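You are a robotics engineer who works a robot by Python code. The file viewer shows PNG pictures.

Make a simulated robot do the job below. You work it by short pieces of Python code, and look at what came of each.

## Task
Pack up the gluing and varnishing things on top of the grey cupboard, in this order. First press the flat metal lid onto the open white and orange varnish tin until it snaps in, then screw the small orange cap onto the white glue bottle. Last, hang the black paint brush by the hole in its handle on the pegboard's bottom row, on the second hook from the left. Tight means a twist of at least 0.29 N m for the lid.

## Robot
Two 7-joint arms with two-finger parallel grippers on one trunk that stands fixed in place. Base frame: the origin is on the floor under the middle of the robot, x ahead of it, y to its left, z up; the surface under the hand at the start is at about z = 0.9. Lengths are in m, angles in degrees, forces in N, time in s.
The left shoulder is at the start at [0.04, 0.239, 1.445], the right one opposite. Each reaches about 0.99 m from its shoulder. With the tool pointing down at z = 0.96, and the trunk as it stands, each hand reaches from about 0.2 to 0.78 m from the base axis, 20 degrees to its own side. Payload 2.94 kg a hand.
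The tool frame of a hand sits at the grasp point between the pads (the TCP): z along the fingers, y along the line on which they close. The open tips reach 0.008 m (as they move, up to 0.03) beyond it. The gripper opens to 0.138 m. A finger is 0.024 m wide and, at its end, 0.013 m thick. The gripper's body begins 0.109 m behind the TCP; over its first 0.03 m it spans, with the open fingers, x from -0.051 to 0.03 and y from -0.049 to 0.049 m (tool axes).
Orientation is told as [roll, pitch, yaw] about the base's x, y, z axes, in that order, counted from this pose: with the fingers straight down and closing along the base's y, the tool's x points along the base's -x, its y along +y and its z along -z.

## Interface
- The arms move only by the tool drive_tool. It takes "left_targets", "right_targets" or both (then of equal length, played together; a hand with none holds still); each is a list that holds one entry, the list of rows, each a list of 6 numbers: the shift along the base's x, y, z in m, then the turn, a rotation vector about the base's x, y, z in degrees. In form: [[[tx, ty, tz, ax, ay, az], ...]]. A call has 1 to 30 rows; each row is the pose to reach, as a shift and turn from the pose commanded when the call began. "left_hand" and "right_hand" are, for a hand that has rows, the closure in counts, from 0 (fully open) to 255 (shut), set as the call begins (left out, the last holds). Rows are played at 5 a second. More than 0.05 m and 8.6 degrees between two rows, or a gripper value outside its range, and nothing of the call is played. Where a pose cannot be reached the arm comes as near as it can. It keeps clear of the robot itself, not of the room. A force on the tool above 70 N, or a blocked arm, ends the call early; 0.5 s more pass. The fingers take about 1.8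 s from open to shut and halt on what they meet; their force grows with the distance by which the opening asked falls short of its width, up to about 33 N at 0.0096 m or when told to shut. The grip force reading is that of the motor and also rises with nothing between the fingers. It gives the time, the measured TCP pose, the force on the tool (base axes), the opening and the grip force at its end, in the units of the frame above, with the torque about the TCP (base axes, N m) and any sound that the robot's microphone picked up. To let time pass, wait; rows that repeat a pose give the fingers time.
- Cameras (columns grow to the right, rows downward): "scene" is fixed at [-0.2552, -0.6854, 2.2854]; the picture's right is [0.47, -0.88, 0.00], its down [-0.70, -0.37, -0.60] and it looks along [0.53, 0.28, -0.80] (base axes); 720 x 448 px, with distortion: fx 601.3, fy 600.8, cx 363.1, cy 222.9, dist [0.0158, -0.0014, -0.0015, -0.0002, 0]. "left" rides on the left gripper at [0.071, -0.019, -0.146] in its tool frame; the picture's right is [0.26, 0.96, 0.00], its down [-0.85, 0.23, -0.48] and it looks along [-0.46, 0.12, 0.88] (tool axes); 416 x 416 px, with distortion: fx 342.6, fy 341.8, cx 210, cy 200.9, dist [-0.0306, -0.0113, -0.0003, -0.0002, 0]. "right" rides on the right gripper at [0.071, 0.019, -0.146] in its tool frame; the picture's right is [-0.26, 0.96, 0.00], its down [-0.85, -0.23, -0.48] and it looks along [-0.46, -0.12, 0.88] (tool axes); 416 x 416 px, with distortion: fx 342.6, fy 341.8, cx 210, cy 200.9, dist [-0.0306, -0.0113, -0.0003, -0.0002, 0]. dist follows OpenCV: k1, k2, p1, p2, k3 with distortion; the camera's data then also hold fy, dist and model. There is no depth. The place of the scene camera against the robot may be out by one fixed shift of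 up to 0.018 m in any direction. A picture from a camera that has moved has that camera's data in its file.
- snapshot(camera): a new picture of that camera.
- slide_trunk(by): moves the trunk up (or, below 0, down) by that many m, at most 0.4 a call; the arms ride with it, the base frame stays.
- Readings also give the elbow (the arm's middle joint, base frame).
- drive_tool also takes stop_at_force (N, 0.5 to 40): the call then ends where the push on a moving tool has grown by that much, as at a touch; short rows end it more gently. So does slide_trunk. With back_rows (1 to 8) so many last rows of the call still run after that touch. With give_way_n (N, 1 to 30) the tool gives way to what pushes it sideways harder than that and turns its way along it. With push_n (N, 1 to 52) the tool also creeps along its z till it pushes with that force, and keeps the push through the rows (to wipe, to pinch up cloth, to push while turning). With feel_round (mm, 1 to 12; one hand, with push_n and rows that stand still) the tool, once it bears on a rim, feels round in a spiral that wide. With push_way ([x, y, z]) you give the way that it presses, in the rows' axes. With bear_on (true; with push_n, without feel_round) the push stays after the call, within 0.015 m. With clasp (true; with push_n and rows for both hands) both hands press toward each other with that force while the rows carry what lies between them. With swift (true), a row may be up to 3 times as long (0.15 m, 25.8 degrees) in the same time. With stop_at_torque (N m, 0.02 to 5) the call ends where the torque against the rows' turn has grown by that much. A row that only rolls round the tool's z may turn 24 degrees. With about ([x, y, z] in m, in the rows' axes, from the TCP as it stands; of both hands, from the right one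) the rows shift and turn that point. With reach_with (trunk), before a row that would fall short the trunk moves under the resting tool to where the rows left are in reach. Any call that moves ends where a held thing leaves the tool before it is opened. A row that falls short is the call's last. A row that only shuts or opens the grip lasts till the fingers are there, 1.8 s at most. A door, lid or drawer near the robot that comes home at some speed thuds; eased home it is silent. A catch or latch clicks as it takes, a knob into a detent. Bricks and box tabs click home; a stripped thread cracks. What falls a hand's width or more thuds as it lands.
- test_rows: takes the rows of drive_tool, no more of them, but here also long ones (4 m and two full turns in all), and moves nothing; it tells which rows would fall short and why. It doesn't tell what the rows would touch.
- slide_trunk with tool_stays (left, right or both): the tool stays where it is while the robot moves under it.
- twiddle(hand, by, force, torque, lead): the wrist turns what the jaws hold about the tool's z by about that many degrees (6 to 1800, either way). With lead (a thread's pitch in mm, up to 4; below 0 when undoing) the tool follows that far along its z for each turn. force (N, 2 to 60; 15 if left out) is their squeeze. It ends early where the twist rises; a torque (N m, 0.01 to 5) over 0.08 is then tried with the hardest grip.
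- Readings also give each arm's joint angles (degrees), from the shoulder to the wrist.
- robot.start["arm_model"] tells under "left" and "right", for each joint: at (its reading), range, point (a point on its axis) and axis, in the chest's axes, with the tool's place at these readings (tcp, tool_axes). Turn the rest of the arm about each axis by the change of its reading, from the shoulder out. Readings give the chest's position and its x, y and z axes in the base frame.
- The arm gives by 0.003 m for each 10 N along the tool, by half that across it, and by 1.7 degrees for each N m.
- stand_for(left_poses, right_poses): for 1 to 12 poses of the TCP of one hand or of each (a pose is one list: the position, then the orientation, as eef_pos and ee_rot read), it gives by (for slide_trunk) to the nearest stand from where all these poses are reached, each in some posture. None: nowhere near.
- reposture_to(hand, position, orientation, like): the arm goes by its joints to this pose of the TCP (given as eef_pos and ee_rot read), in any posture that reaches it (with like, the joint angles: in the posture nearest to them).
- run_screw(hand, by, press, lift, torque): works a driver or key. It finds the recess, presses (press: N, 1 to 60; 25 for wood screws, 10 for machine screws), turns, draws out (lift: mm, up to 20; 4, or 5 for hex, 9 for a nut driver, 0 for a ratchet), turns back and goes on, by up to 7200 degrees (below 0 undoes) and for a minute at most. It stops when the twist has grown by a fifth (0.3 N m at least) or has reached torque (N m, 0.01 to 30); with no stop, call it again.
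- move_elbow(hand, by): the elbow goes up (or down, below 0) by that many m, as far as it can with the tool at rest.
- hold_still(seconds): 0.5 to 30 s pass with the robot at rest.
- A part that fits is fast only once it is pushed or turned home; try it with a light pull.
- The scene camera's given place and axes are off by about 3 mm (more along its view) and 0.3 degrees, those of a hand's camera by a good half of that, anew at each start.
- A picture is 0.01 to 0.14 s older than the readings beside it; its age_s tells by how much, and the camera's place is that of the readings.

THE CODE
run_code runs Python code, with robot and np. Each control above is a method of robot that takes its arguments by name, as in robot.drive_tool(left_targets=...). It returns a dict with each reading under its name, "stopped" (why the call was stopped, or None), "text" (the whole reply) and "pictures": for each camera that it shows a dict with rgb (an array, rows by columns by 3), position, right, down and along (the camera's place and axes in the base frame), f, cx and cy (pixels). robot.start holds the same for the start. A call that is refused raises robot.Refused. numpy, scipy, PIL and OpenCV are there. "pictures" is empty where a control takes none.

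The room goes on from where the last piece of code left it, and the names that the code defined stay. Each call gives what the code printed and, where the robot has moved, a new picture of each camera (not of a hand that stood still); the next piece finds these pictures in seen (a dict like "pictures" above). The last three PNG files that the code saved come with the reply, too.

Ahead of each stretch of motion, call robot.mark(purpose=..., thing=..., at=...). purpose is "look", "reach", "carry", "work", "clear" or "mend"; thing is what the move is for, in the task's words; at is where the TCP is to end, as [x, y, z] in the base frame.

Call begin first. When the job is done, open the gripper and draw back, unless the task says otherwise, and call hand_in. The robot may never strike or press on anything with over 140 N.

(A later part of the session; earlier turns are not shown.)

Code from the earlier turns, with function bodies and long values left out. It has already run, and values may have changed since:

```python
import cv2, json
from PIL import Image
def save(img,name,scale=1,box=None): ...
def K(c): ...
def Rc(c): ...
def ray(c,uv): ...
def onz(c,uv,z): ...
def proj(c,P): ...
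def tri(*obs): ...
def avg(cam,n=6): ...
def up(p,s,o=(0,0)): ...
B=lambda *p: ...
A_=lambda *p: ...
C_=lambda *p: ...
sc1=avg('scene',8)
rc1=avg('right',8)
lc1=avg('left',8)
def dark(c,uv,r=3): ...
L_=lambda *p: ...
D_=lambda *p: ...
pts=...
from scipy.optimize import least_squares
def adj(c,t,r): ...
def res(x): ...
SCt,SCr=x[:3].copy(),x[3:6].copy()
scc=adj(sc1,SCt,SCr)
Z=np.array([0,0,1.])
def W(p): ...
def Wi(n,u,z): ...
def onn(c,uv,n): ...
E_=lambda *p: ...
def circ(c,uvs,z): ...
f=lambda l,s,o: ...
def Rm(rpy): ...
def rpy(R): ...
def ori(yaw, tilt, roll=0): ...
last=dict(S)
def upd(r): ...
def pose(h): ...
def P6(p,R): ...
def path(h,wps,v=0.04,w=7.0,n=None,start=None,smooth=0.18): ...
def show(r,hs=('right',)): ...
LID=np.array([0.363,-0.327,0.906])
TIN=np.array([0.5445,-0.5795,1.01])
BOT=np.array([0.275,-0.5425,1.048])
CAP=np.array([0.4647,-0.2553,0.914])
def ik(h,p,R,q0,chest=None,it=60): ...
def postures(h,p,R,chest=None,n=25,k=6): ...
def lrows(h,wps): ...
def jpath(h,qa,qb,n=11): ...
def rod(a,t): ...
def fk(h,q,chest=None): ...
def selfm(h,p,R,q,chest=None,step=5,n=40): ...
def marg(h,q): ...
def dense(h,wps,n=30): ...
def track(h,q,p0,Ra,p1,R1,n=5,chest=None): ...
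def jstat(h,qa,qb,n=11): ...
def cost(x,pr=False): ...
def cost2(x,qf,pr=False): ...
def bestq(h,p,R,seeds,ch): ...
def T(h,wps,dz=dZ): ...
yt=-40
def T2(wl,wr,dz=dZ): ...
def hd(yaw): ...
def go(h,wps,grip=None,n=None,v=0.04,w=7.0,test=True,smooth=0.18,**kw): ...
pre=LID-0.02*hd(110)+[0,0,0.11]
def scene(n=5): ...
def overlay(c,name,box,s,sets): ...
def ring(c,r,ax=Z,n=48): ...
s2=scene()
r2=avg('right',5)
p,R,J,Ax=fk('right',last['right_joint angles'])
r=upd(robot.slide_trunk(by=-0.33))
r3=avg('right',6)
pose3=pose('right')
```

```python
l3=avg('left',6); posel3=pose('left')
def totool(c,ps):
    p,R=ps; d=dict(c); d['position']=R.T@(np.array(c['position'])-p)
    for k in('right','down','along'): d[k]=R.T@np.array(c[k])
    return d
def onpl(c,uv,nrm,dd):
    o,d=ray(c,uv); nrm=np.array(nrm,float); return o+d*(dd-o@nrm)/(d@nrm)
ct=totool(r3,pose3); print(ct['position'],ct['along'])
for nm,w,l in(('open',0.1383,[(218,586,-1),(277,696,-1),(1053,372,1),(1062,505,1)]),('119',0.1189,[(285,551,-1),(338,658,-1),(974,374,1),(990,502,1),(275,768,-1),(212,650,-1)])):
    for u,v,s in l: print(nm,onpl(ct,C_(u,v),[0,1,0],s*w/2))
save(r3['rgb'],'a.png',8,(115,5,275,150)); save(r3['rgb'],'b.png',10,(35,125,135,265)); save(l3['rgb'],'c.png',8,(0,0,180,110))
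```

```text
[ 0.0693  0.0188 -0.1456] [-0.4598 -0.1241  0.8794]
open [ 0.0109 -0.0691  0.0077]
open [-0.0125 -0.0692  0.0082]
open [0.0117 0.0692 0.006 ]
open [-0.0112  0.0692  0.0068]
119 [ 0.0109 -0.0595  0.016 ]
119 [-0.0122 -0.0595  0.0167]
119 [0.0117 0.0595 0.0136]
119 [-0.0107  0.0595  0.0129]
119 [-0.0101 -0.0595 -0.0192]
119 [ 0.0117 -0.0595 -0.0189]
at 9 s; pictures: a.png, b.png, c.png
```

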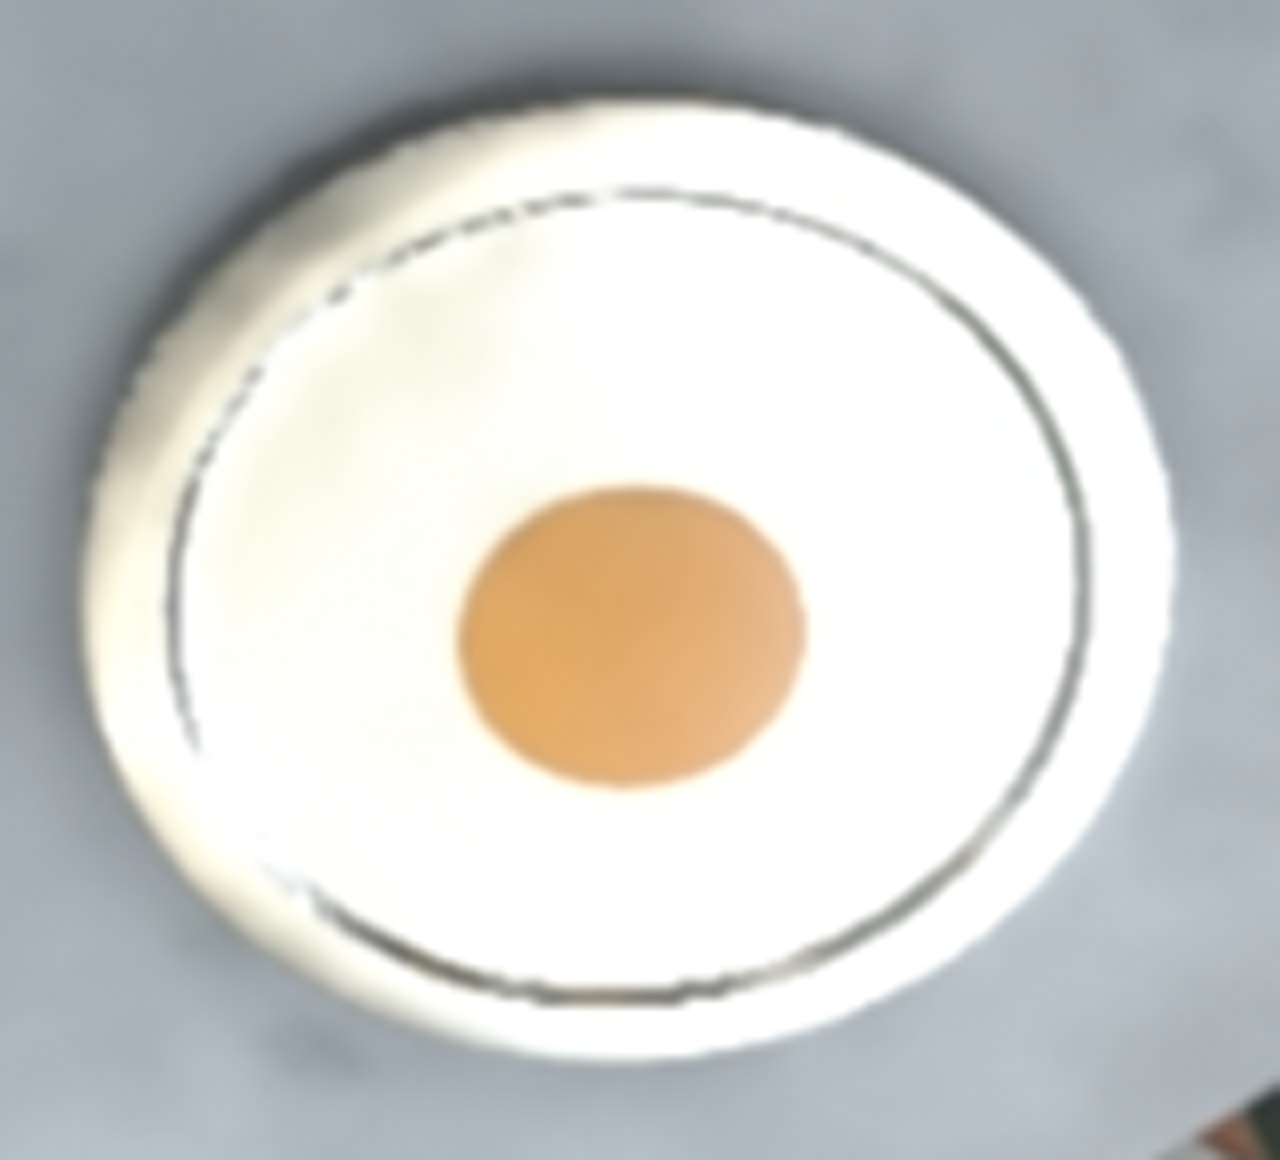

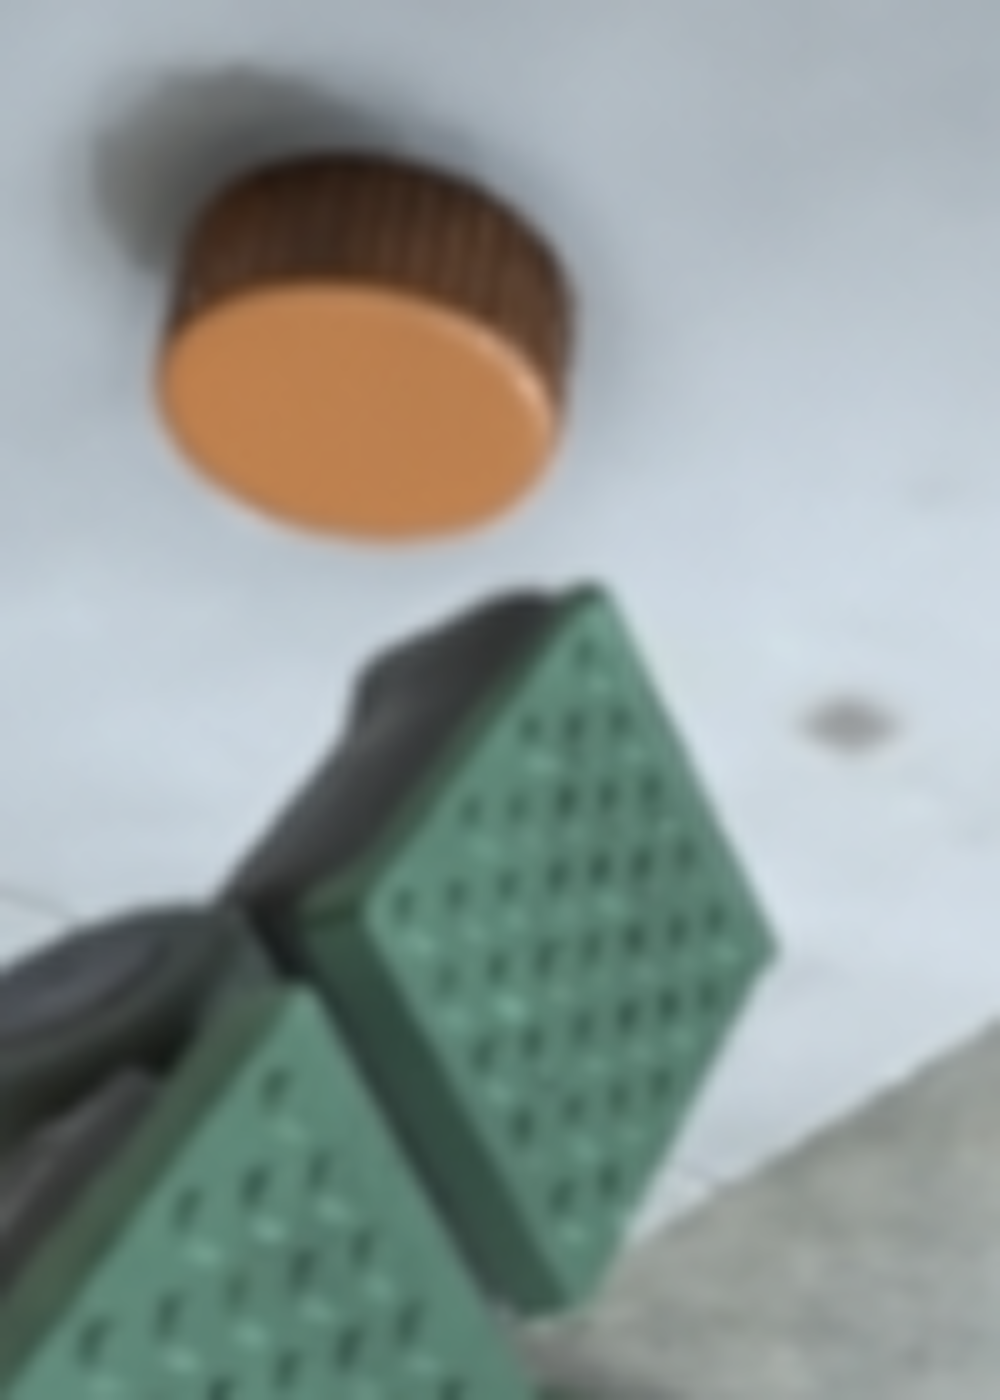

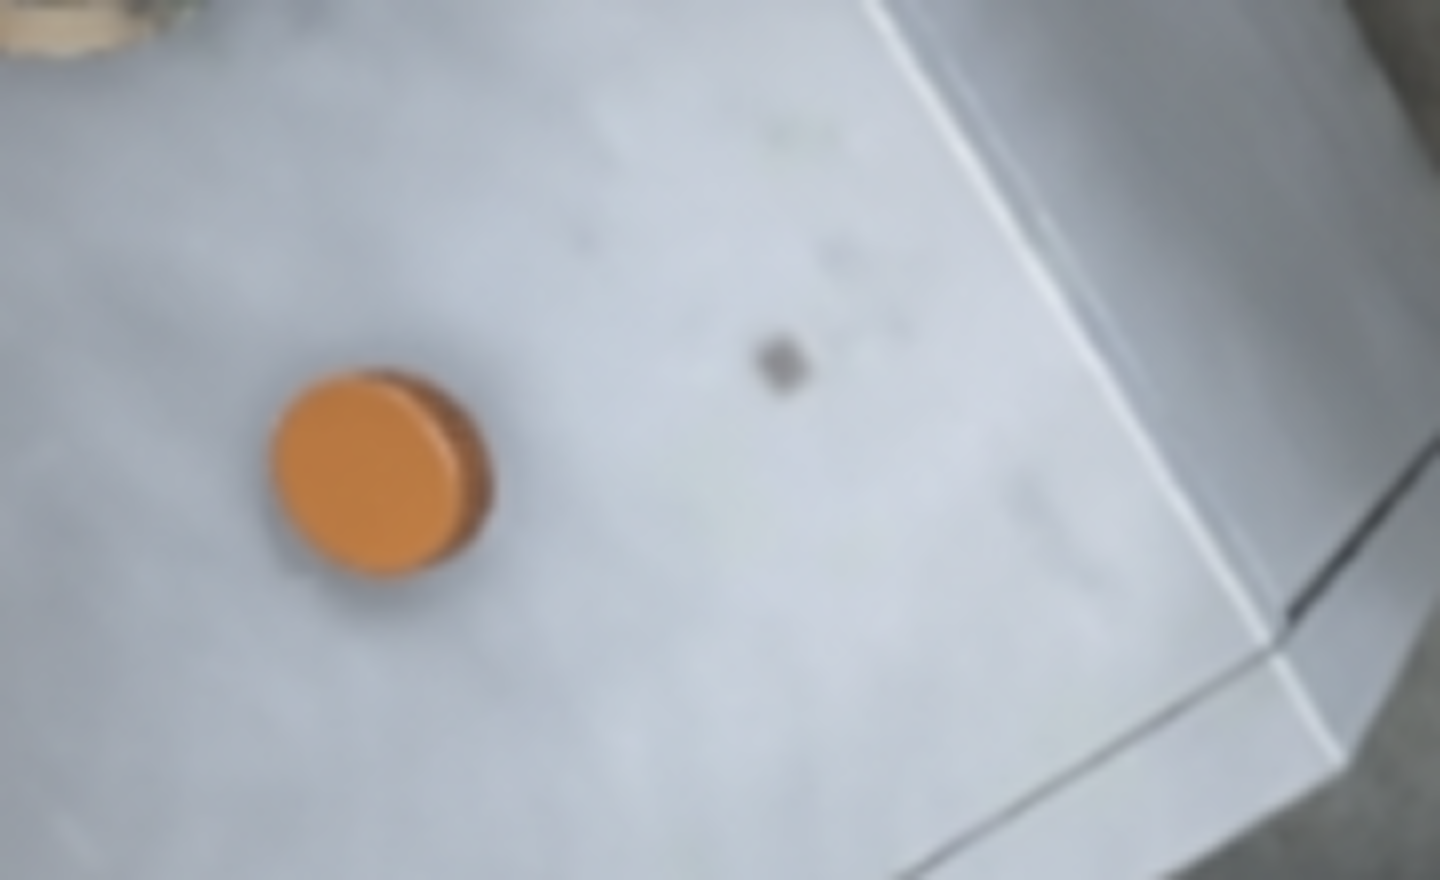

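```python
from scipy.ndimage import map_coordinates, gaussian_filter1d
def mount(c,m):
    Rw=Rc(c).T; return adj(c,Rw@m[:3],Rw@m[3:])
def edges(c,P,chan,rng=3,sign=0,minc=4):
    uv=proj(c,P); im=c['rgb'].astype(float)@np.array(chan,float); cen=uv.mean(0); out=[]
    tg=np.roll(uv,-1,0)-np.roll(uv,1,0); nr=np.c_[tg[:,1],-tg[:,0]]; nr/=np.linalg.norm(nr,axis=1)[:,None]
    for p,n in zip(uv,nr):
        if n@(p-cen)<0:n=-n
        t=np.arange(-rng-2,rng+2.01,.1); q=p+np.outer(t,n)
        if q.min()<0 or q[:,0].max()>im.shape[1]-1 or q[:,1].max()>im.shape[0]-1: out.append((np.nan,np.nan)); continue
        g=gaussian_filter1d(map_coordinates(im,[q[:,1],q[:,0]],order=1),6,order=1)*10; g=np.abs(g) if sign==0 else g*sign; g[np.abs(t)>rng]=0; i=g.argmax()
        out.append(q[i] if g[i]>minc and abs(t[i])<rng-.15 else (np.nan,np.nan))
    return np.array(out)
ok=lambda e:e[~np.isnan(e[:,0])]
V=dict(s=(sc1,'s'),r=(rc1,'r'),l=(lc1,'l'),r2=(r2,'r'),r3=(r3,'r'),l3=(l3,'l'),rt=(ct,'r'))
PTS={k:dict(v) for k,v in pts.items() if k!='cap'}
PTS['s1'].update(r3=dark(r3,up((850,724),10,(35,125)),6),l3=dark(l3,up((782,364),8),5))
PTS['s8'].update(l3=up((1346,768),8),r2=(113.5,91.5))
F_=lambda *p: up(p,8,(115,5))
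c0=circ(r3,[F_(458,640),F_(635,484),F_(807,632),F_(625,790)],0.905); print(c0)
CIR={}
OR=[1,0,-1]
CIR['dot']=dict(g='lid',o=dict(r3=ok(edges(r3,ring(c0[0],c0[1],n=24),OR,3,-1)),s=ok(edges(scc,ring([0.3646,-0.3263,0.904],c0[1],n=12),OR,2,-1))),z=.905,r=c0[1])
c1=circ(r3,[up(p,10,(35,125)) for p in[(157,380),(320,282),(557,430),(400,546)]],0.915); print(c1)
CIR['captop']=dict(g='cap',o=dict(r3=ok(edges(r3,ring(c1[0],c1[1],n=24),OR,2,-1)),l3=np.array([up(p,8) for p in[(270,460),(290,400),(355,371),(430,405),(465,480),(445,550),(385,578),(305,540)]]),r=ok(edges(rc1,ring(CAP,.0165,n=10),OR,2,-1)),s=np.array(f([(236,165),(310,97),(383,165),(310,232)],12,(325,275)))),z=.915,r=.0165)
CIR['capbot']=dict(g='cap',o=dict(r3=np.array([up(p,10,(35,125)) for p in[(200,215),(250,170),(340,150),(430,165),(510,210),(565,275)]])),z=.9,r=.0165,zt=0.0,req='captop')
CIR['lidin']=dict(g='lid',o=dict(r3=np.array([F_(*p) for p in[(172,600),(190,495),(255,375),(340,293),(470,228),(645,191),(780,213),(940,295),(1035,405),(1085,570),(1060,720),(960,862),(880,922),(720,988),(610,997),(460,976),(320,903),(195,745)]])),z=.907,r=.042)
CIR['lidout']=dict(g='lid',o=dict(r3=np.array([F_(*p) for p in[(82,640),(130,800),(250,940),(420,1030),(620,1062),(820,1025),(990,925),(1110,790),(1168,630)]])),z=.907,r=.05)
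CIR['lidnear']=dict(g='lid',o=dict(r3=np.array([F_(*p) for p in[(135,385),(280,220),(430,135),(660,98),(840,132),(1010,230),(1120,355),(1170,490)]])),z=.905,r=.05)
PADS=[(0.1383,[(218,586,-1,1),(277,696,-1,-1),(1053,372,1,1),(1062,505,1,-1)]),(0.1189,[(285,551,-1,1),(338,658,-1,-1),(974,374,1,1),(990,502,1,-1)])]
G0=dict(lid=LID[:2],cap=CAP[:2],tin=TIN[:2],bot=BOT[:2])
MT=dict(s=np.zeros(6),r=np.zeros(6),l=np.zeros(6))
def BA(pr=True):
    global MT,EST
    pn=list(PTS); cn=list(CIR); gn=sorted({c['g'] for c in CIR.values()}); vn=[v for v in V if V[v][1]!='s' and v!='rt']
    x0=np.r_[MT['s'],MT['r'],MT['l'],0.9,np.concatenate([tri(*[(mount(V[k][0],MT[V[k][1]]),uv) for k,uv in PTS[n].items()])[0] for n in pn]),np.concatenate([G0[g] for g in gn]),np.concatenate([[CIR[c]['z'],CIR[c]['r']] for c in cn]),[0.015]*len(PADS),0.0]
    def unpack(x):
        i=19; P=dict(zip(pn,x[i:i+3*len(pn)].reshape(-1,3))); i+=3*len(pn); G=dict(zip(gn,x[i:i+2*len(gn)].reshape(-1,2))); i+=2*len(gn)
        C=dict(zip(cn,x[i:i+2*len(cn)].reshape(-1,2))); i+=2*len(cn); return dict(s=x[:6],r=x[6:12],l=x[12:18]),x[18],P,G,C,x[i:]
    def rs(x,det=False):
        M,zt,P,G,C,pz=unpack(x); cc={v:mount(V[v][0],M[V[v][1]]) for v in V}; r=[]; D={}
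        for n in pn:
            for k,uv in PTS[n].items(): e=(proj(cc[k],P[n])[0]-uv)/0.4; r+=list(e); D[n,k]=e
            if n[0]=='s' and n[1].isdigit(): r.append((P[n][2]-zt)/0.0003)
        for n in cn:
            c=CIR[n]; z,rad=C[n]; g=G[c['g']]
            for k,uv in c['o'].items():
                cam=cc[k]; nn=cv2.undistortPoints(np.array(uv,float)[:,None],K(cam),np.array(cam['dist'],float))[:,0]; d=np.c_[nn,np.ones(len(nn))]@Rc(cam)
                Q=(cam['position']+d*((z-cam['position'][2])/d[:,2])[:,None])[:,:2]-g; Q/=np.linalg.norm(Q,axis=1)[:,None]
                A=np.c_[g+rad*Q,np.full(len(Q),z)]; a=proj(cam,A); b=proj(cam,A+1e-4*np.c_[-Q[:,1],Q[:,0],np.zeros(len(Q))])-a; b/=np.linalg.norm(b,axis=1)[:,None]
                e=((uv-a)[:,0]*b[:,1]-(uv-a)[:,1]*b[:,0])/0.7; r+=list(e); D[n,k]=e
            if 'zt' in c: r.append((z-zt-c['zt'])/0.0005)
            if 'req' in c: r.append((rad-C[c['req']][1])/0.0005)
        for (w,l),z in zip(PADS,pz):
            for u,v,sy,sx in l: e=(proj(cc['rt'],np.array([sx*0.0114,sy*(w/2+pz[-1]),z]))[0]-C_(u,v))/0.8; r+=list(e); D['pad',u]=e
        r.append(pz[-1]/0.0005)
        r+=list(x[0:3]/0.011)+list(x[3:6]/np.radians(.25))
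        for i in(1,2): r+=list(x[6*i:6*i+3]/0.0017)+list(x[6*i+3:6*i+6]/np.radians(.17))
        return D if det else np.array(r)
    so=least_squares(rs,x0,x_scale=0.01,loss='soft_l1',f_scale=1.5,max_nfev=25); M,zt,P,G,C,pz=unpack(so.x); MT=M; EST=dict(zt=zt,P=P,G=G,C=C,pz=pz)
    sg=unpack(np.sqrt(np.diag(np.linalg.pinv(so.jac.T@so.jac))))
    if pr:
        print('cost',so.cost,'zt',zt,sg[1]); [print(k,M[k][:3],np.degrees(M[k][3:])) for k in M]; [print(g,G[g],sg[3][g]) for g in G]; [print(c,C[c],sg[4][c]) for c in C]; print('pads',pz)
        print({k:np.abs(e).max().round(1) for k,e in rs(so.x,True).items() if np.abs(e).max()>2})
def cal(c,k): return mount(c,MT[k])
BA()
for n in('hole','h1t','h1b','h1u'): print(n,EST['P'][n],W(EST['P'][n]))
```

```text
(array([ 0.367 , -0.3276,  0.905 ]), np.float64(0.0157), np.float64(0.0))
(array([ 0.465 , -0.2543,  0.915 ]), np.float64(0.0157), np.float64(0.0001))
cost 123.39158238132799 zt 0.8922932453074105 0.0024807516935355556
s [-0.0033  0.0093  0.0053] [ 0.7179 -0.1569  0.7373]
r [ 0.0001 -0.0013  0.0011] [-0.0296 -0.1533  0.205 ]
l [ 0.0019 -0.0006  0.0003] [-0.1295  0.1535  0.0081]
cap [ 0.4662 -0.2527] [0.0006 0.0013]
lid [ 0.3666 -0.3258] [0.0004 0.0015]
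dot [0.9006 0.0159] [0.0026 0.0002]
captop [0.911  0.0157] [0.0017 0.0002]
capbot [0.8945 0.0151] [0.0019 0.0004]
lidin [0.9013 0.0413] [0.0026 0.0005]
lidout [0.9026 0.0489] [0.0027 0.0007]
lidnear [0.9029 0.0494] [0.0027 0.0006]
pads [0.0094 0.0174 0.0002]
{('s1', 'r3'): np.float64(6.5), ('s4', 's'): np.float64(3.8), ('s5', 's'): np.float64(2.3), ('s8', 'r2'): np.float64(5.8), ('shl', 's'): np.float64(8.0), ('shl', 'r'): np.float64(2.0), ('shr', 's'): np.float64(4.0), ('h1t', 's'): np.float64(9.0), ('h1b', 's'): np.float64(6.6), ('h1u', 's'): np.float64(6.3), ('h2b', 's'): np.float64(2.3), ('captop', 's'): np.float64(2.1)}
hole [ 0.6279 -0.2949  0.9042] [0.6538 0.2321 0.9042]
h1t [ 0.5569 -0.5124  1.4009] [0.7562 0.0275 1.4009]
h1b [ 0.639  -0.575   1.3516] [0.8586 0.0408 1.3516]
h1u [ 0.649  -0.5764  1.3624] [0.8668 0.0469 1.3624]
at 9 s; pictures: none, as the robot has not moved
```

```python
MT=dict(s=np.r_[Rc(sc1)@SCt,Rc(sc1)@SCr],r=np.zeros(6),l=np.zeros(6))
import scipy.optimize as so_
def least_squares(f,x0,**kw):
    if 'max_nfev' in kw:
        kw.pop('max_nfev'); x0=so_.least_squares(f,x0,method='lm').x; kw['max_nfev']=15
    return so_.least_squares(f,x0,**kw)
BA()
for n in('hole','h1t','h1b','h1u','s1','s8'): print(n,EST['P'][n],W(EST['P'][n]))
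print(PTS['s1']); 
for k,uv in PTS['s1'].items(): print(k,onz(cal(*V[k]),uv,0.9),onz(V[k][0],uv,0.9))
save(r2['rgb'],'a.png',8,(60,0,180,110))
```

```text
cost 25.965943137949345 zt 0.9004238272144679 0.0015972722977251979
s [-0.0092 -0.0072  0.0124] [ 0.227  -0.0138 -0.0712]
r [-0.0002 -0.0001 -0.0006] [-0.0762 -0.0713  0.0657]
l [-0.0017 -0.0012 -0.0006] [-0.1233  0.1691 -0.0904]
cap [ 0.4657 -0.2549] [0.0005 0.0011]
lid [ 0.367  -0.3256] [0.0003 0.0011]
dot [0.902  0.0159] [0.002  0.0002]
captop [0.9153 0.0156] [0.0015 0.0002]
capbot [0.9004 0.0156] [0.0016 0.0004]
lidin [0.9026 0.0415] [0.002  0.0003]
lidout [0.9036 0.0492] [0.0021 0.0006]
lidnear [0.9038 0.0495] [0.0022 0.0005]
pads [ 0.0067  0.0146 -0.    ]
{('s8', 'r2'): np.float64(4.1), ('h2b', 's'): np.float64(2.6)}
hole [ 0.6251 -0.2958  0.9146] [0.6524 0.2295 0.9146]
h1t [ 0.537  -0.5156  1.4354] [0.7444 0.0112 1.4354]
h1b [ 0.5889 -0.5708  1.4203] [0.8201 0.0085 1.4203]
h1u [ 0.5921 -0.5719  1.436 ] [0.8232 0.0099 1.436 ]
s1 [ 0.4327 -0.1936  0.9004] [0.4437 0.1667 0.9004]
s8 [ 0.4725 -0.0875  0.9004] [0.3975 0.2702 0.9004]
{'s': (np.float64(323.9659505472233), np.float64(291.111876773409)), 'r': (np.float64(377.76229648671807), np.float64(13.579948586118253)), 'l': (np.float64(141.24501758499414), np.float64(34.63423212192263)), 'r3': (np.float64(119.46329977265346), np.float64(197.00730756739202)), 'l3': (np.float64(97.22153504598795), np.float64(45.11290834126228))}
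s [ 0.4328 -0.1932  0.9   ] [ 0.4219 -0.2093  0.9   ]
r [ 0.4326 -0.1931  0.9   ] [ 0.4315 -0.1923  0.9   ]
l [ 0.4322 -0.1942  0.9   ] [ 0.4314 -0.1945  0.9   ]
r3 [ 0.4329 -0.1931  0.9   ] [ 0.432  -0.1935  0.9   ]
l3 [ 0.4328 -0.1936  0.9   ] [ 0.4325 -0.1932  0.9   ]
at 9 s; pictures: a.png
```

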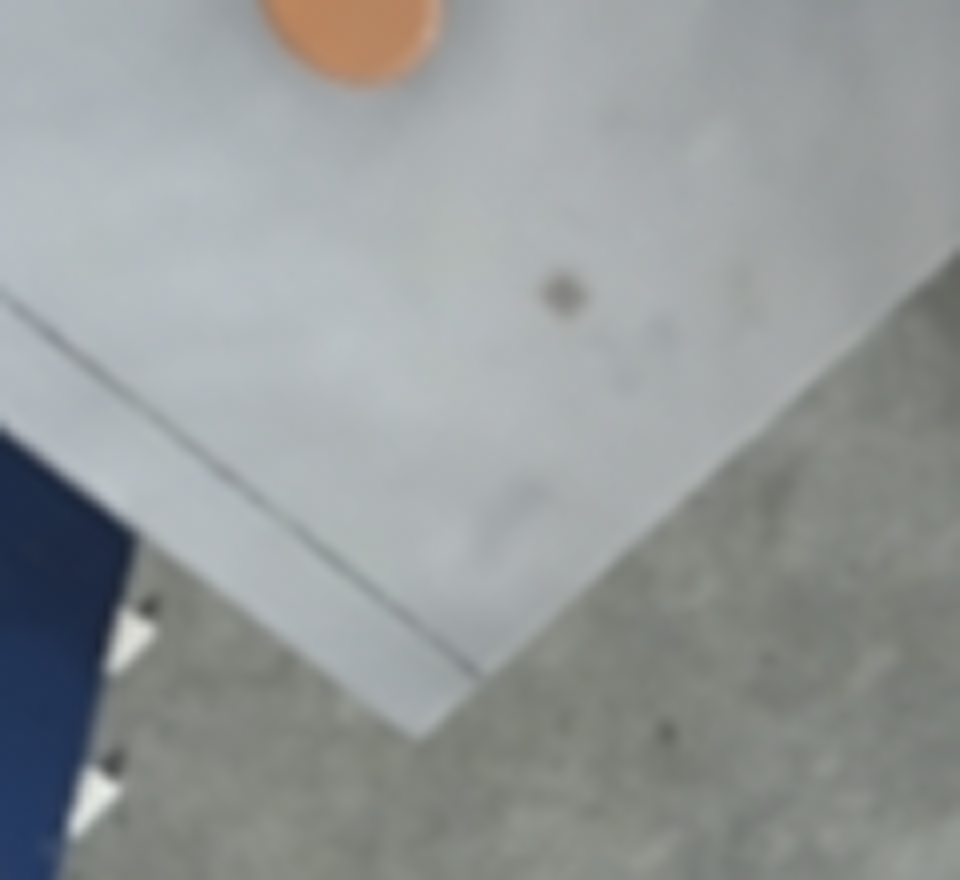

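```python
PTS['s8']['r2']=up((418,741),8,(60,0)); PTS['s1']['r2']=dark(r2,up((564,294),8,(60,0)),5)
e=ok(edges(cal(rc1,'r'),ring([0.367,-0.326,0.905],.0492,n=24),[.33,.33,.33],2,-1)); CIR['lidout']['o']['r']=e
CIR['lidout']['o']['s']=np.array(f([(138,690),(175,815),(260,885),(360,910),(500,872),(595,775),(612,680),(570,560),(480,495),(380,482),(250,525),(170,600)],12,(325,275)))
BA()
def T(h,wps,dz=np.zeros(3)): print(robot.test_rows(**{h+'_targets':[lrows(h,[(np.array(p)+dz,R) for p,R in wps])]})['text'])
for yl in(110,120):
  seqB=[(LID+[0,0,.04],ori(yl,38)),(LID+[0,0,.02],ori(yl,38)),(LID+[0,0,0.06],ori(yl,38)),(Wi(0.55,0.09,1.03),ori(75,38)),(Wi(0.66,0.10,1.05),ori(30,38)),(Wi(0.75,0.04,1.05),ori(-12,38)),(TIN+[0,0,.04],ori(yt,38)),(TIN+[0,0,.02],ori(yt,38)),(TIN+[0,0,.04],ori(yt,38)),(Wi(0.68,0.02,1.04),ori(-20,20)),(Wi(0.56,0.11,1.0),ori(20,5)),(CAP+[0,0,.06],ori(45,0)),(CAP+[0,0,.02],ori(45,0)),(CAP+[0,0,.06],ori(45,0)),(Wi(0.58,0,1.08),ori(90,0)),(BOT+[0,0,.05],ori(135,0)),(BOT+[0,0,.02],ori(135,0))]
  T('right',seqB)
```

```text
cost 34.56105095084074 zt 0.8994078020815967 0.0014289301113005752
s [-0.0095 -0.0081  0.0104] [ 0.2152 -0.0274  0.0165]
r [-0.0003 -0.0001 -0.0006] [-0.0886 -0.0534  0.1171]
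l [-0.0001 -0.0009 -0.0008] [-0.1659  0.1518 -0.0644]
cap [ 0.466  -0.2539] [0.0005 0.0008]
lid [ 0.3665 -0.3238] [0.0003 0.0009]
dot [0.8994 0.0161] [0.0017 0.0001]
captop [0.9143 0.0157] [0.0013 0.0001]
capbot [0.8994 0.0156] [0.0014 0.0004]
lidin [0.8999 0.042 ] [0.0017 0.0003]
lidout [0.9016 0.0494] [0.0017 0.0004]
lidnear [0.9011 0.0501] [0.0019 0.0004]
pads [ 0.0065  0.0144 -0.0001]
{('h2b', 's'): np.float64(2.7)}
every row is in reach
every row is in reach
at 9 s; pictures: scene
```

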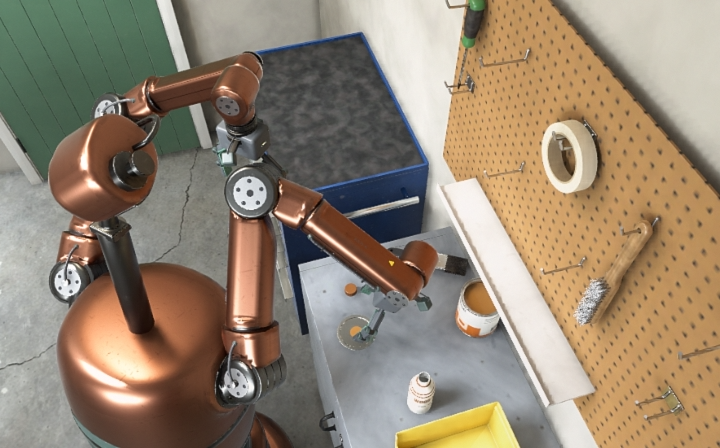

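```python
LID=np.array([0.3666,-0.3255,0.9]); RG=ori(110,38)
r=go('right',[(LID-0.004*hd(110)+[0,0,0.036],RG)],grip=48,n=7)
r4=avg('right',6); pose4=pose('right'); s4=avg('scene',4)
save(r4['rgb'],'a.png',3); save(r4['rgb'],'b.png',5,(85,90,345,260))
```

```text
t 11.5 stopped None
right [0.3675, -0.3298, 0.9333] W [0.4932 0.0241 0.9333] [0.1, -38.0, 109.9] F [0.3, 0.4, 0.1] M [0.02, -0.02, 0.02] w 0.112 0.1 q [142.6, 20.4, 128.6, 131.0, 45.6, 85.9, -23.7] elbowW [0.4071 0.1284 1.3555]
  > right joints allow a turn about the tool's z of: [10.0, -190.0]
at 12 s; pictures: scene, right, a.png, b.png
```

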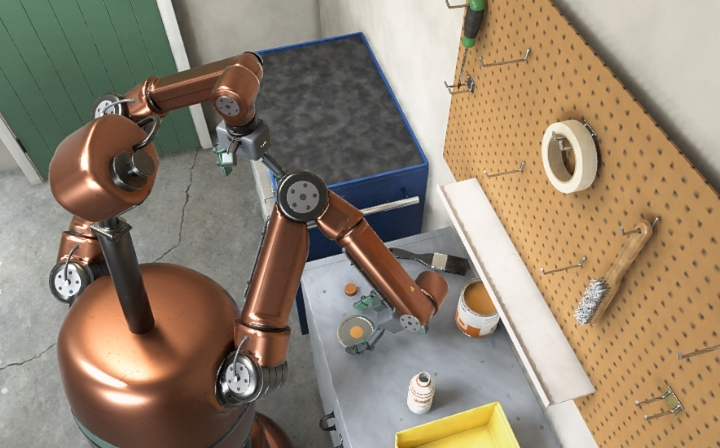

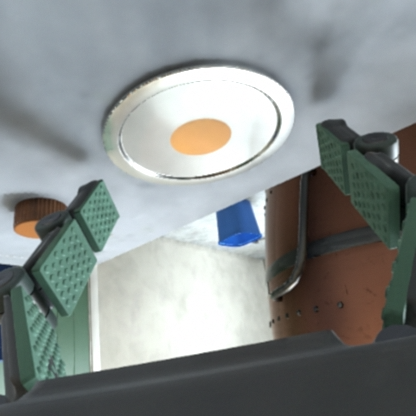

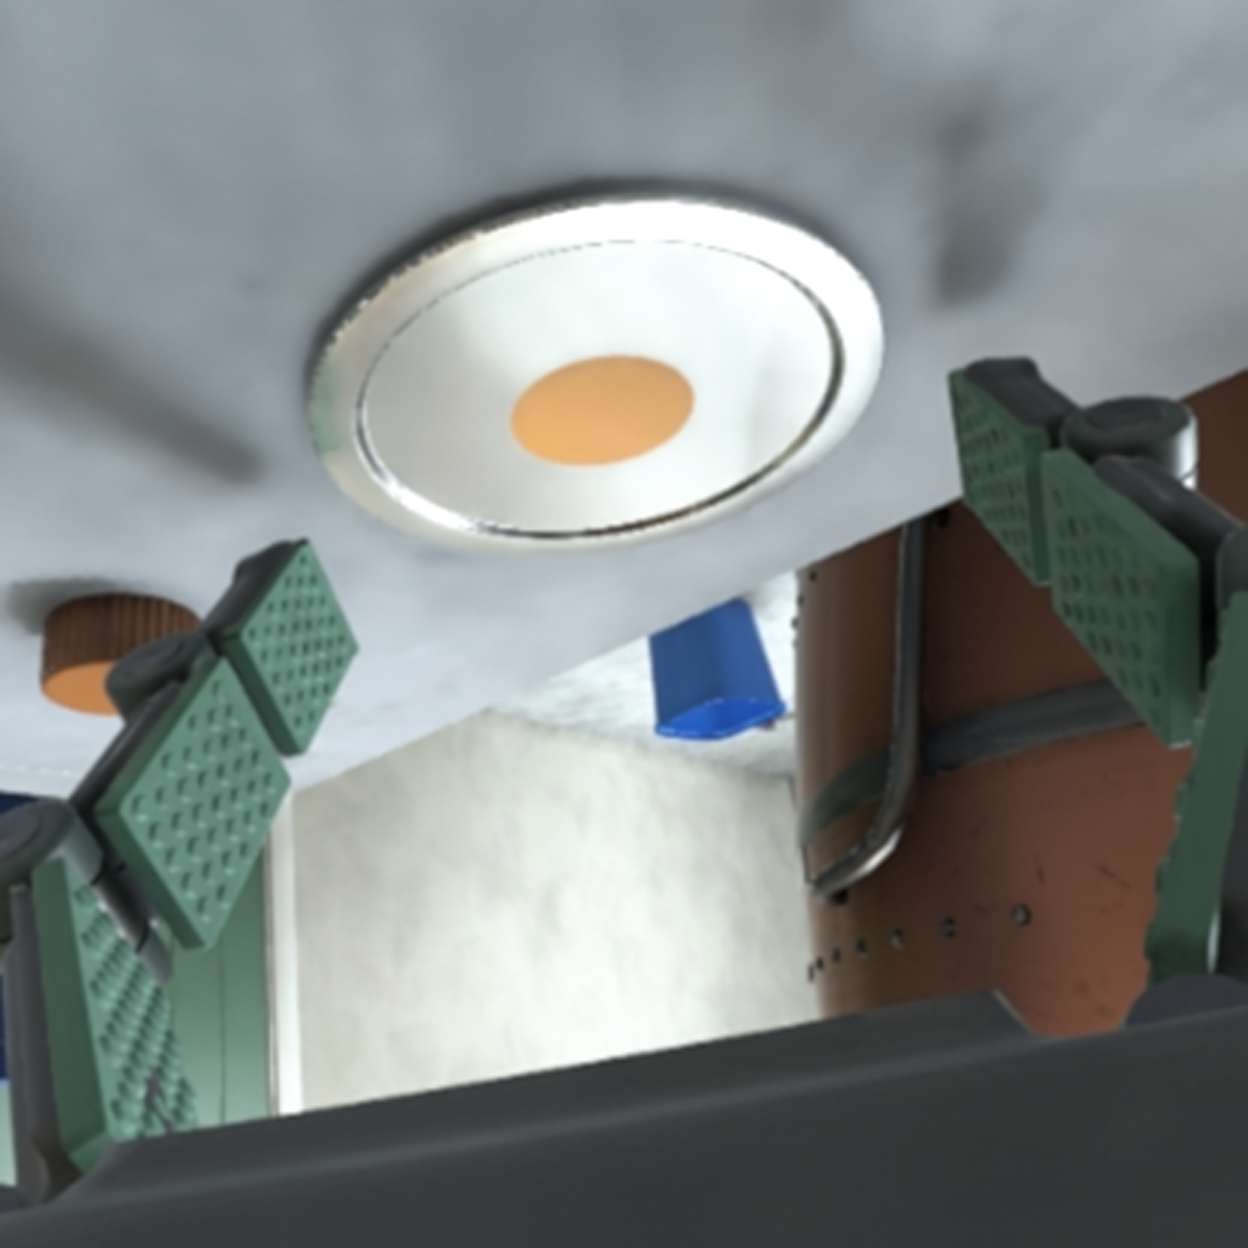

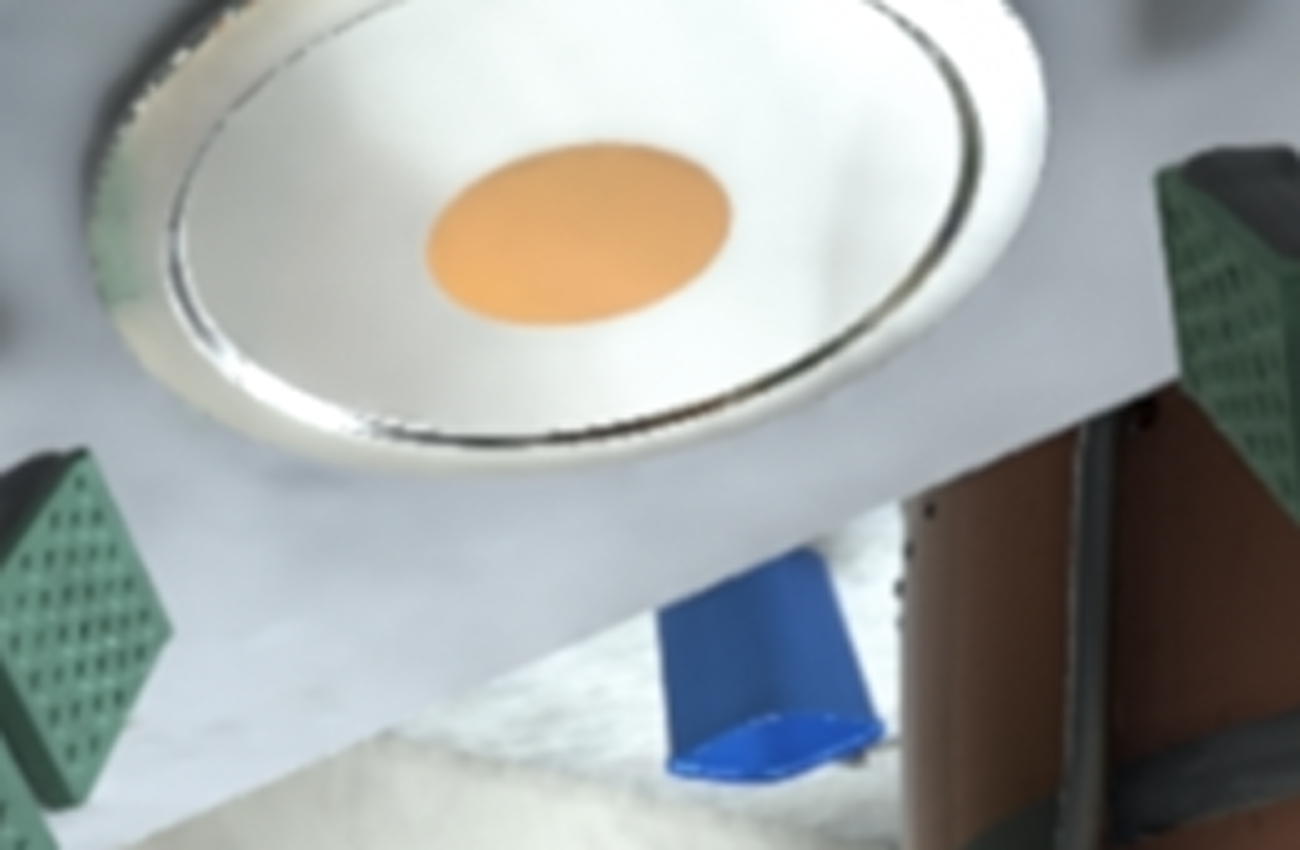

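```python
V['r4']=(r4,'r'); c4=cal(r4,'r')
c0=circ(c4,[C_(511,420),C_(610,354),C_(694,400),C_(585,465)],0.901); print(c0)
CIR['dot']['o']['r4']=ok(edges(c4,ring(c0[0],c0[1],n=24),OR,3,-1))
CIR['lidin']['o']['r4']=np.array([C_(*p) for p in[(358,420),(378,350),(445,296),(540,256),(640,240),(740,255),(815,305),(842,360),(815,430),(740,485),(660,519),(570,535),(480,527),(385,480)]])
CIR['lidout']['o']['r4']=np.array([C_(*p) for p in[(309,420),(330,477),(390,525),(470,550),(560,554),(660,537),(760,495),(840,430),(882,360)]])
CIR['lidnear']['o']['r4']=np.array([C_(*p) for p in[(345,315),(420,257),(520,217),(640,198),(740,207),(830,252),(875,305)]])
CIR['capbot']['o']['r4']=np.array([C_(*p) for p in[(48,618),(80,599),(120,593),(165,598),(197,615)]])
PADS.append((0.112,[(307,540,-1,1),(358,647,-1,-1),(948,374,1,1),(964,499,1,-1)]))
BA()
save(r4['rgb'],'b.png',6,(90,45,310,200))
```

```text
(array([ 0.367 , -0.3276,  0.901 ]), np.float64(0.0161), np.float64(0.0))
cost 57.62077984068638 zt 0.895936467990236 0.0009796797292414804
s [-0.0091 -0.0059  0.0106] [ 0.2349 -0.089   0.0369]
r [-0.0005 -0.0013  0.0019] [-0.0376  0.0205  0.1303]
l [ 0.0014 -0.0018  0.0001] [-0.1622  0.1986 -0.0663]
cap [ 0.4655 -0.2526] [0.0005 0.0006]
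lid [ 0.3659 -0.3224] [0.0002 0.0003]
dot [0.8963 0.0162] [0.0007 0.0001]
captop [0.9114 0.0157] [0.001  0.0001]
capbot [0.8957 0.0155] [0.0009 0.0003]
lidin [0.8968 0.0422] [0.0007 0.0002]
lidout [0.8974 0.05  ] [0.0007 0.0003]
lidnear [0.8967 0.05  ] [0.0007 0.0003]
pads [0.0095 0.0175 0.0203 0.    ]
{('h2b', 's'): np.float64(2.7), ('lidin', 'r4'): np.float64(2.8), ('lidout', 'r'): np.float64(2.0), ('lidout', 'r4'): np.float64(2.6)}
at 12 s; pictures: b.png
```

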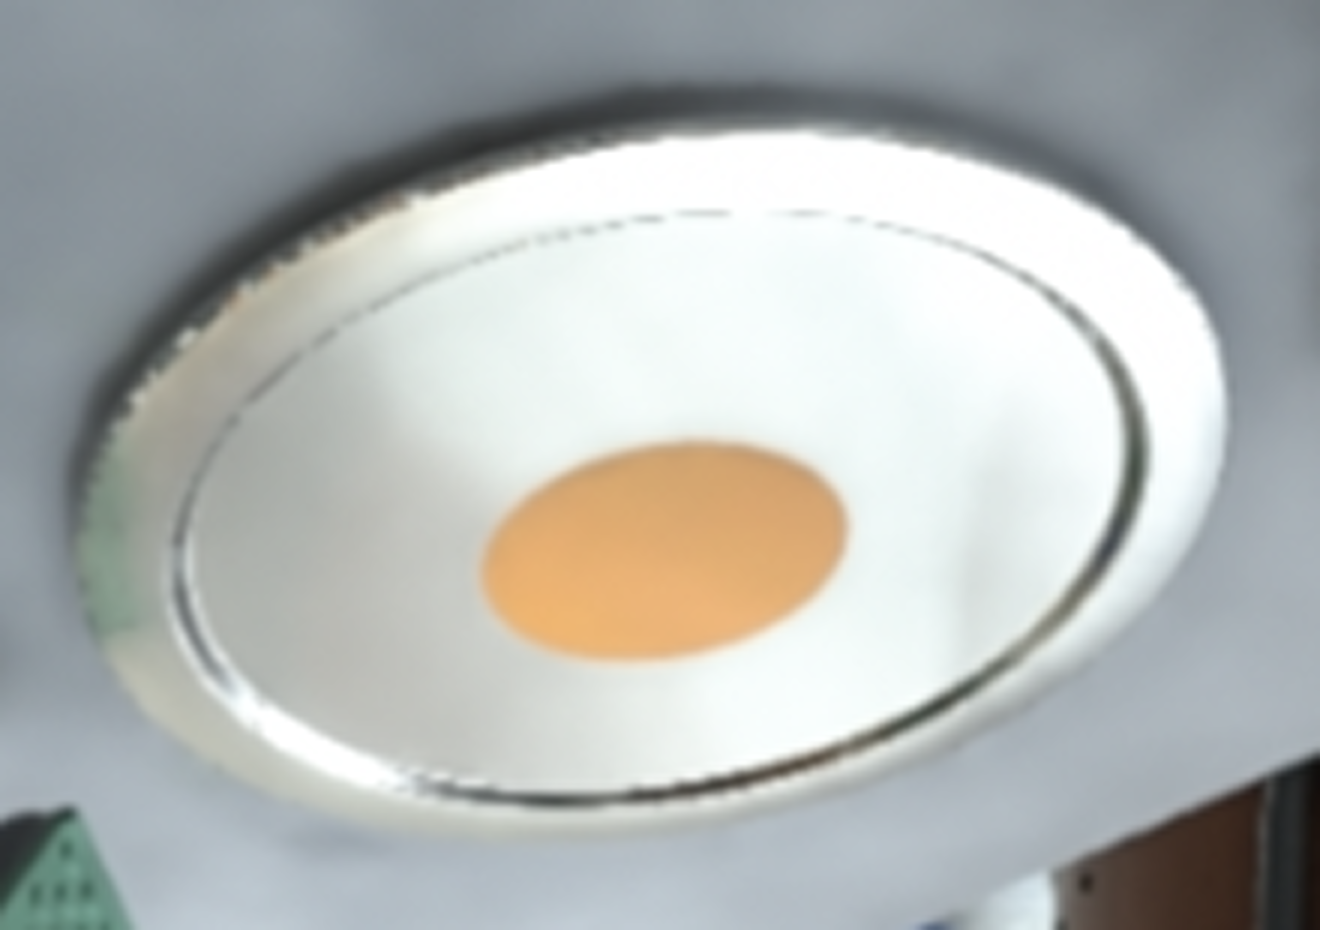

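```python
def rel(h,ds,grip=None,**kw):
    rows=[[float(a) for a in (list(d)+[0,0,0])[:6]] for d in ds]; a={h+'_targets':[rows]}
    if grip is not None: a[h+'_hand']=grip
    r=upd(robot.drive_tool(**a,**kw)); show(r,(h,)); return r
sh=0.0015*hd(110)+0.001*hd(20)
ds=[sh*.6+[0,0,-.003],sh+[0,0,-.006]]+[sh+[0,0,-.006-.001*i] for i in range(1,18)]
r=rel('right',ds,grip=56,stop_at_force=3)
r5=avg('right',4); pose5=pose('right'); save(r5['rgb'],'a.png',5,(70,70,350,260))
```

```text
t 14.1 stopped stopped in row 11 (right hand): the force on the tool changed by as much as was asked; the commanded pose now lies on the row's line, as far along as the tool got
right [0.3675, -0.3272, 0.9239] W [0.4914 0.0259 0.9239] [0.0, -38.0, 110.0] F [-1.0, 0.8, 2.5] M [0.04, -0.03, 0.03] w 0.1079 0.2 q [141.6, 20.5, 129.8, 131.4, 46.9, 85.0, -24.3] elbowW [0.4153 0.1309 1.351 ]
  > right joints allow a turn about the tool's z of: [10.0, -190.0]
  > stopped in row 11 (right hand): the force on the tool changed by as much as was asked; the commanded pose now lies on the row's line, as far along as the tool got
at 14 s; pictures: scene, right, a.png
```

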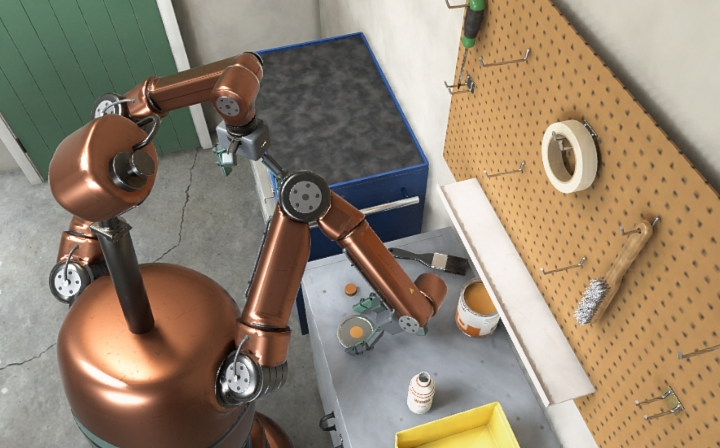

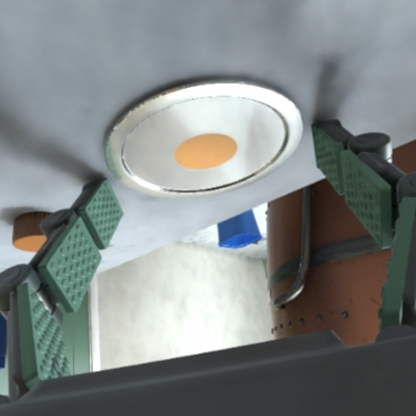

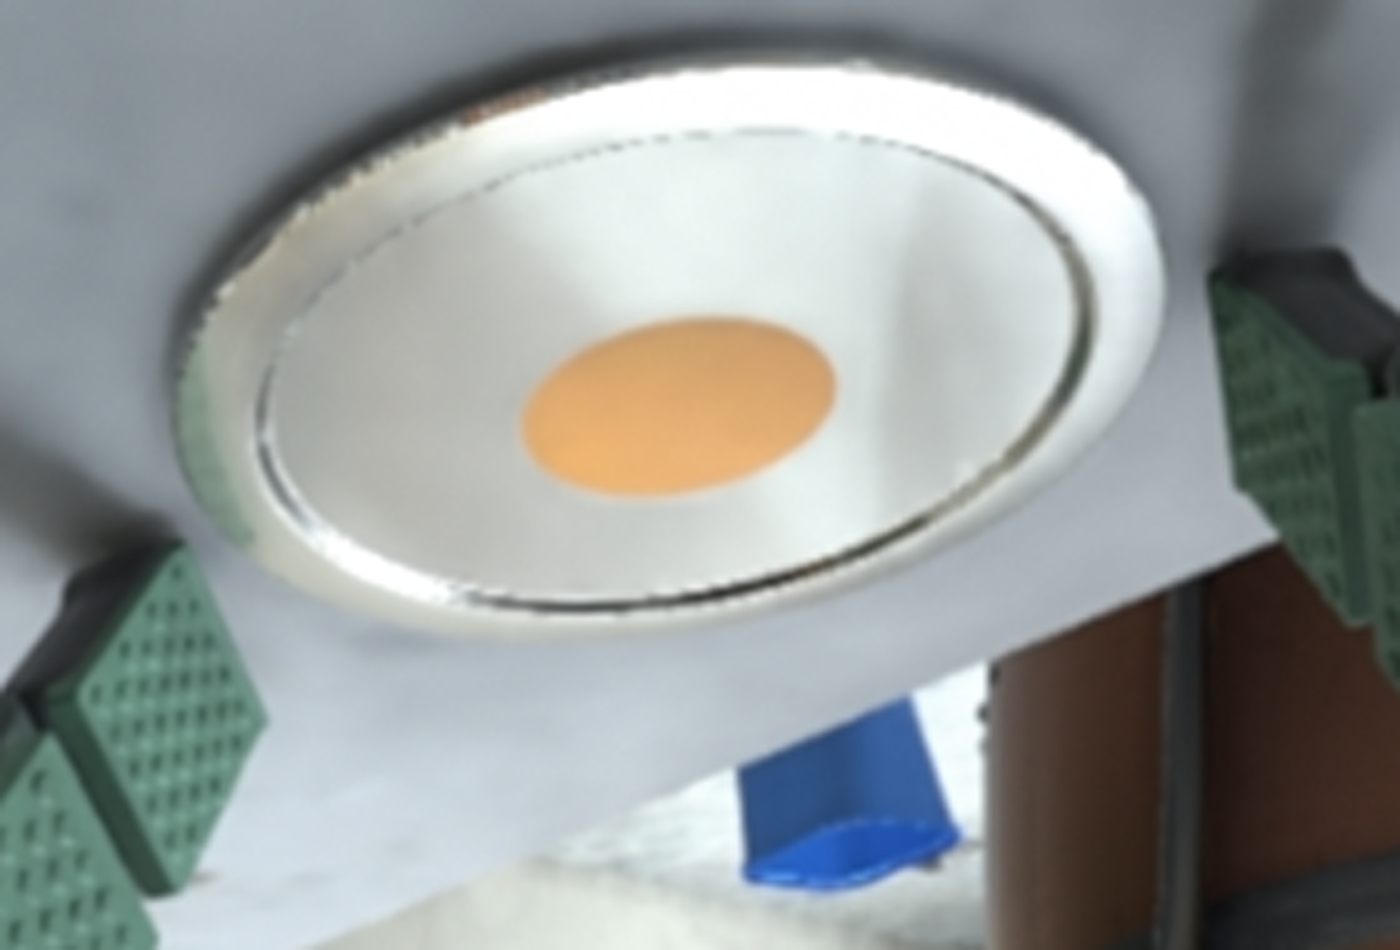

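```python
G_=lambda *p: up(p,5,(70,70))
t5=totool(r5,pose5)
def pads(c,l,w):
    # fit pad corners in tool frame: x offset, y offset, tip z
    def rs(x): return np.concatenate([proj(c,np.array([x[0]+sx*0.0116,x[1]+sy*w/2,x[2]]))[0]-uv for uv,sy,sx in l])
    o=so_.least_squares(rs,[0,0,.02],method='lm'); return o.x,o.fun.round(1)
px,e=pads(t5,[(G_(183,541),-1,1),(G_(269,720),-1,-1),(G_(1209,275),1,1),(G_(1234,486),1,-1)],0.1079); print(px,e)
p5,R5=pose5; cor=p5+R5@(px+[0.0116,0,0]); print('corner',cor)
dot=ok(edges(r5,ring(*circ(r5,[G_(521,425),G_(700,316),G_(837,380),G_(650,497)],0.903)[:2],n=24),OR,3,-1))
out=[G_(*p) for p in[(176,410),(205,505),(290,585),(430,632),(580,639),(760,608),(930,535),(1080,430),(1163,300),(1130,192),(1020,110),(860,66),(700,68),(520,110),(330,205),(215,315)]]
for h in(0.002,0.003,0.004,0.006):
    a=circ(r5,dot,cor[2]+h); b=circ(r5,out,cor[2]+h); print(h,'dot',(a[0]-cor)@hd(110),(a[0]-cor)@hd(20),a[1:],'out',(b[0]-cor)@hd(110),(b[0]-cor)@hd(20),b[1:], 'r3 dot',circ(r3,CIR['dot']['o']['r3'],0.9+h)[1],circ(r3,np.r_[CIR['lidout']['o']['r3'],CIR['lidnear']['o']['r3']],0.9+h)[1])
```

```text
[0.0011 0.0004 0.0187] [ 0.3 -0.7 -0.4  0.  -0.3  0.2  0.4  0.3]
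corner [ 0.3666 -0.3259  0.9013]
0.002 dot -0.002596848171694504 -0.0005735427120692693 (np.float64(0.0157), np.float64(0.0)) out -0.0018441405715702473 0.0003659414381359845 (np.float64(0.0479), np.float64(0.0012)) r3 dot 0.0159 0.0495
0.003 dot -0.004162719241189968 -0.0007667757326871028 (np.float64(0.0155), np.float64(0.0)) out -0.0034181782859070984 0.00016251530483151592 (np.float64(0.0474), np.float64(0.0012)) r3 dot 0.0158 0.0493
0.004 dot -0.005728590310684707 -0.0009600087533038452 (np.float64(0.0154), np.float64(0.0)) out -0.004992216000242858 -4.091082847497736e-05 (np.float64(0.0468), np.float64(0.0012)) r3 dot 0.0158 0.0491
0.006 dot -0.008860332449672286 -0.0013464747945386478 (np.float64(0.015), np.float64(0.0)) out -0.008140291428916138 -0.00044776309508523786 (np.float64(0.0458), np.float64(0.0012)) r3 dot 0.0156 0.0486
at 14 s; pictures: none, as the robot has not moved
```

```python
a=circ(r5,dot,cor[2]+0.003)
overlay(r5,'a.png',(70,70,350,260),5,[(ring(a[0],a[1]),(0,0,255)),(ring(a[0]+[0,0,.001],0.048,n=72),(255,0,0)),(ring(a[0]+[0,0,.0005],0.0405,n=72),(0,255,0))])
for uv in out: q=onz(r5,uv,a[0][2]+.001)-a[0]; print(round(q@hd(110),4),round(q@hd(20),4),round(np.linalg.norm(q[:2]),4))
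```

```text
-0.0228 0.0418 0.0476
-0.0069 0.047 0.0475
0.0123 0.0467 0.0483
0.0308 0.0375 0.0485
0.0421 0.0223 0.0476
0.0454 0.0002 0.0454
0.0369 -0.0217 0.0428
0.021 -0.0394 0.0447
0.0 -0.0475 0.0475
-0.018 -0.044 0.0476
-0.0322 -0.035 0.0476
-0.0419 -0.0233 0.0479
-0.0462 -0.0118 0.0477
-0.047 0.0017 0.047
-0.0428 0.0185 0.0466
-0.0339 0.0325 0.0469
at 14 s; pictures: a.png
```

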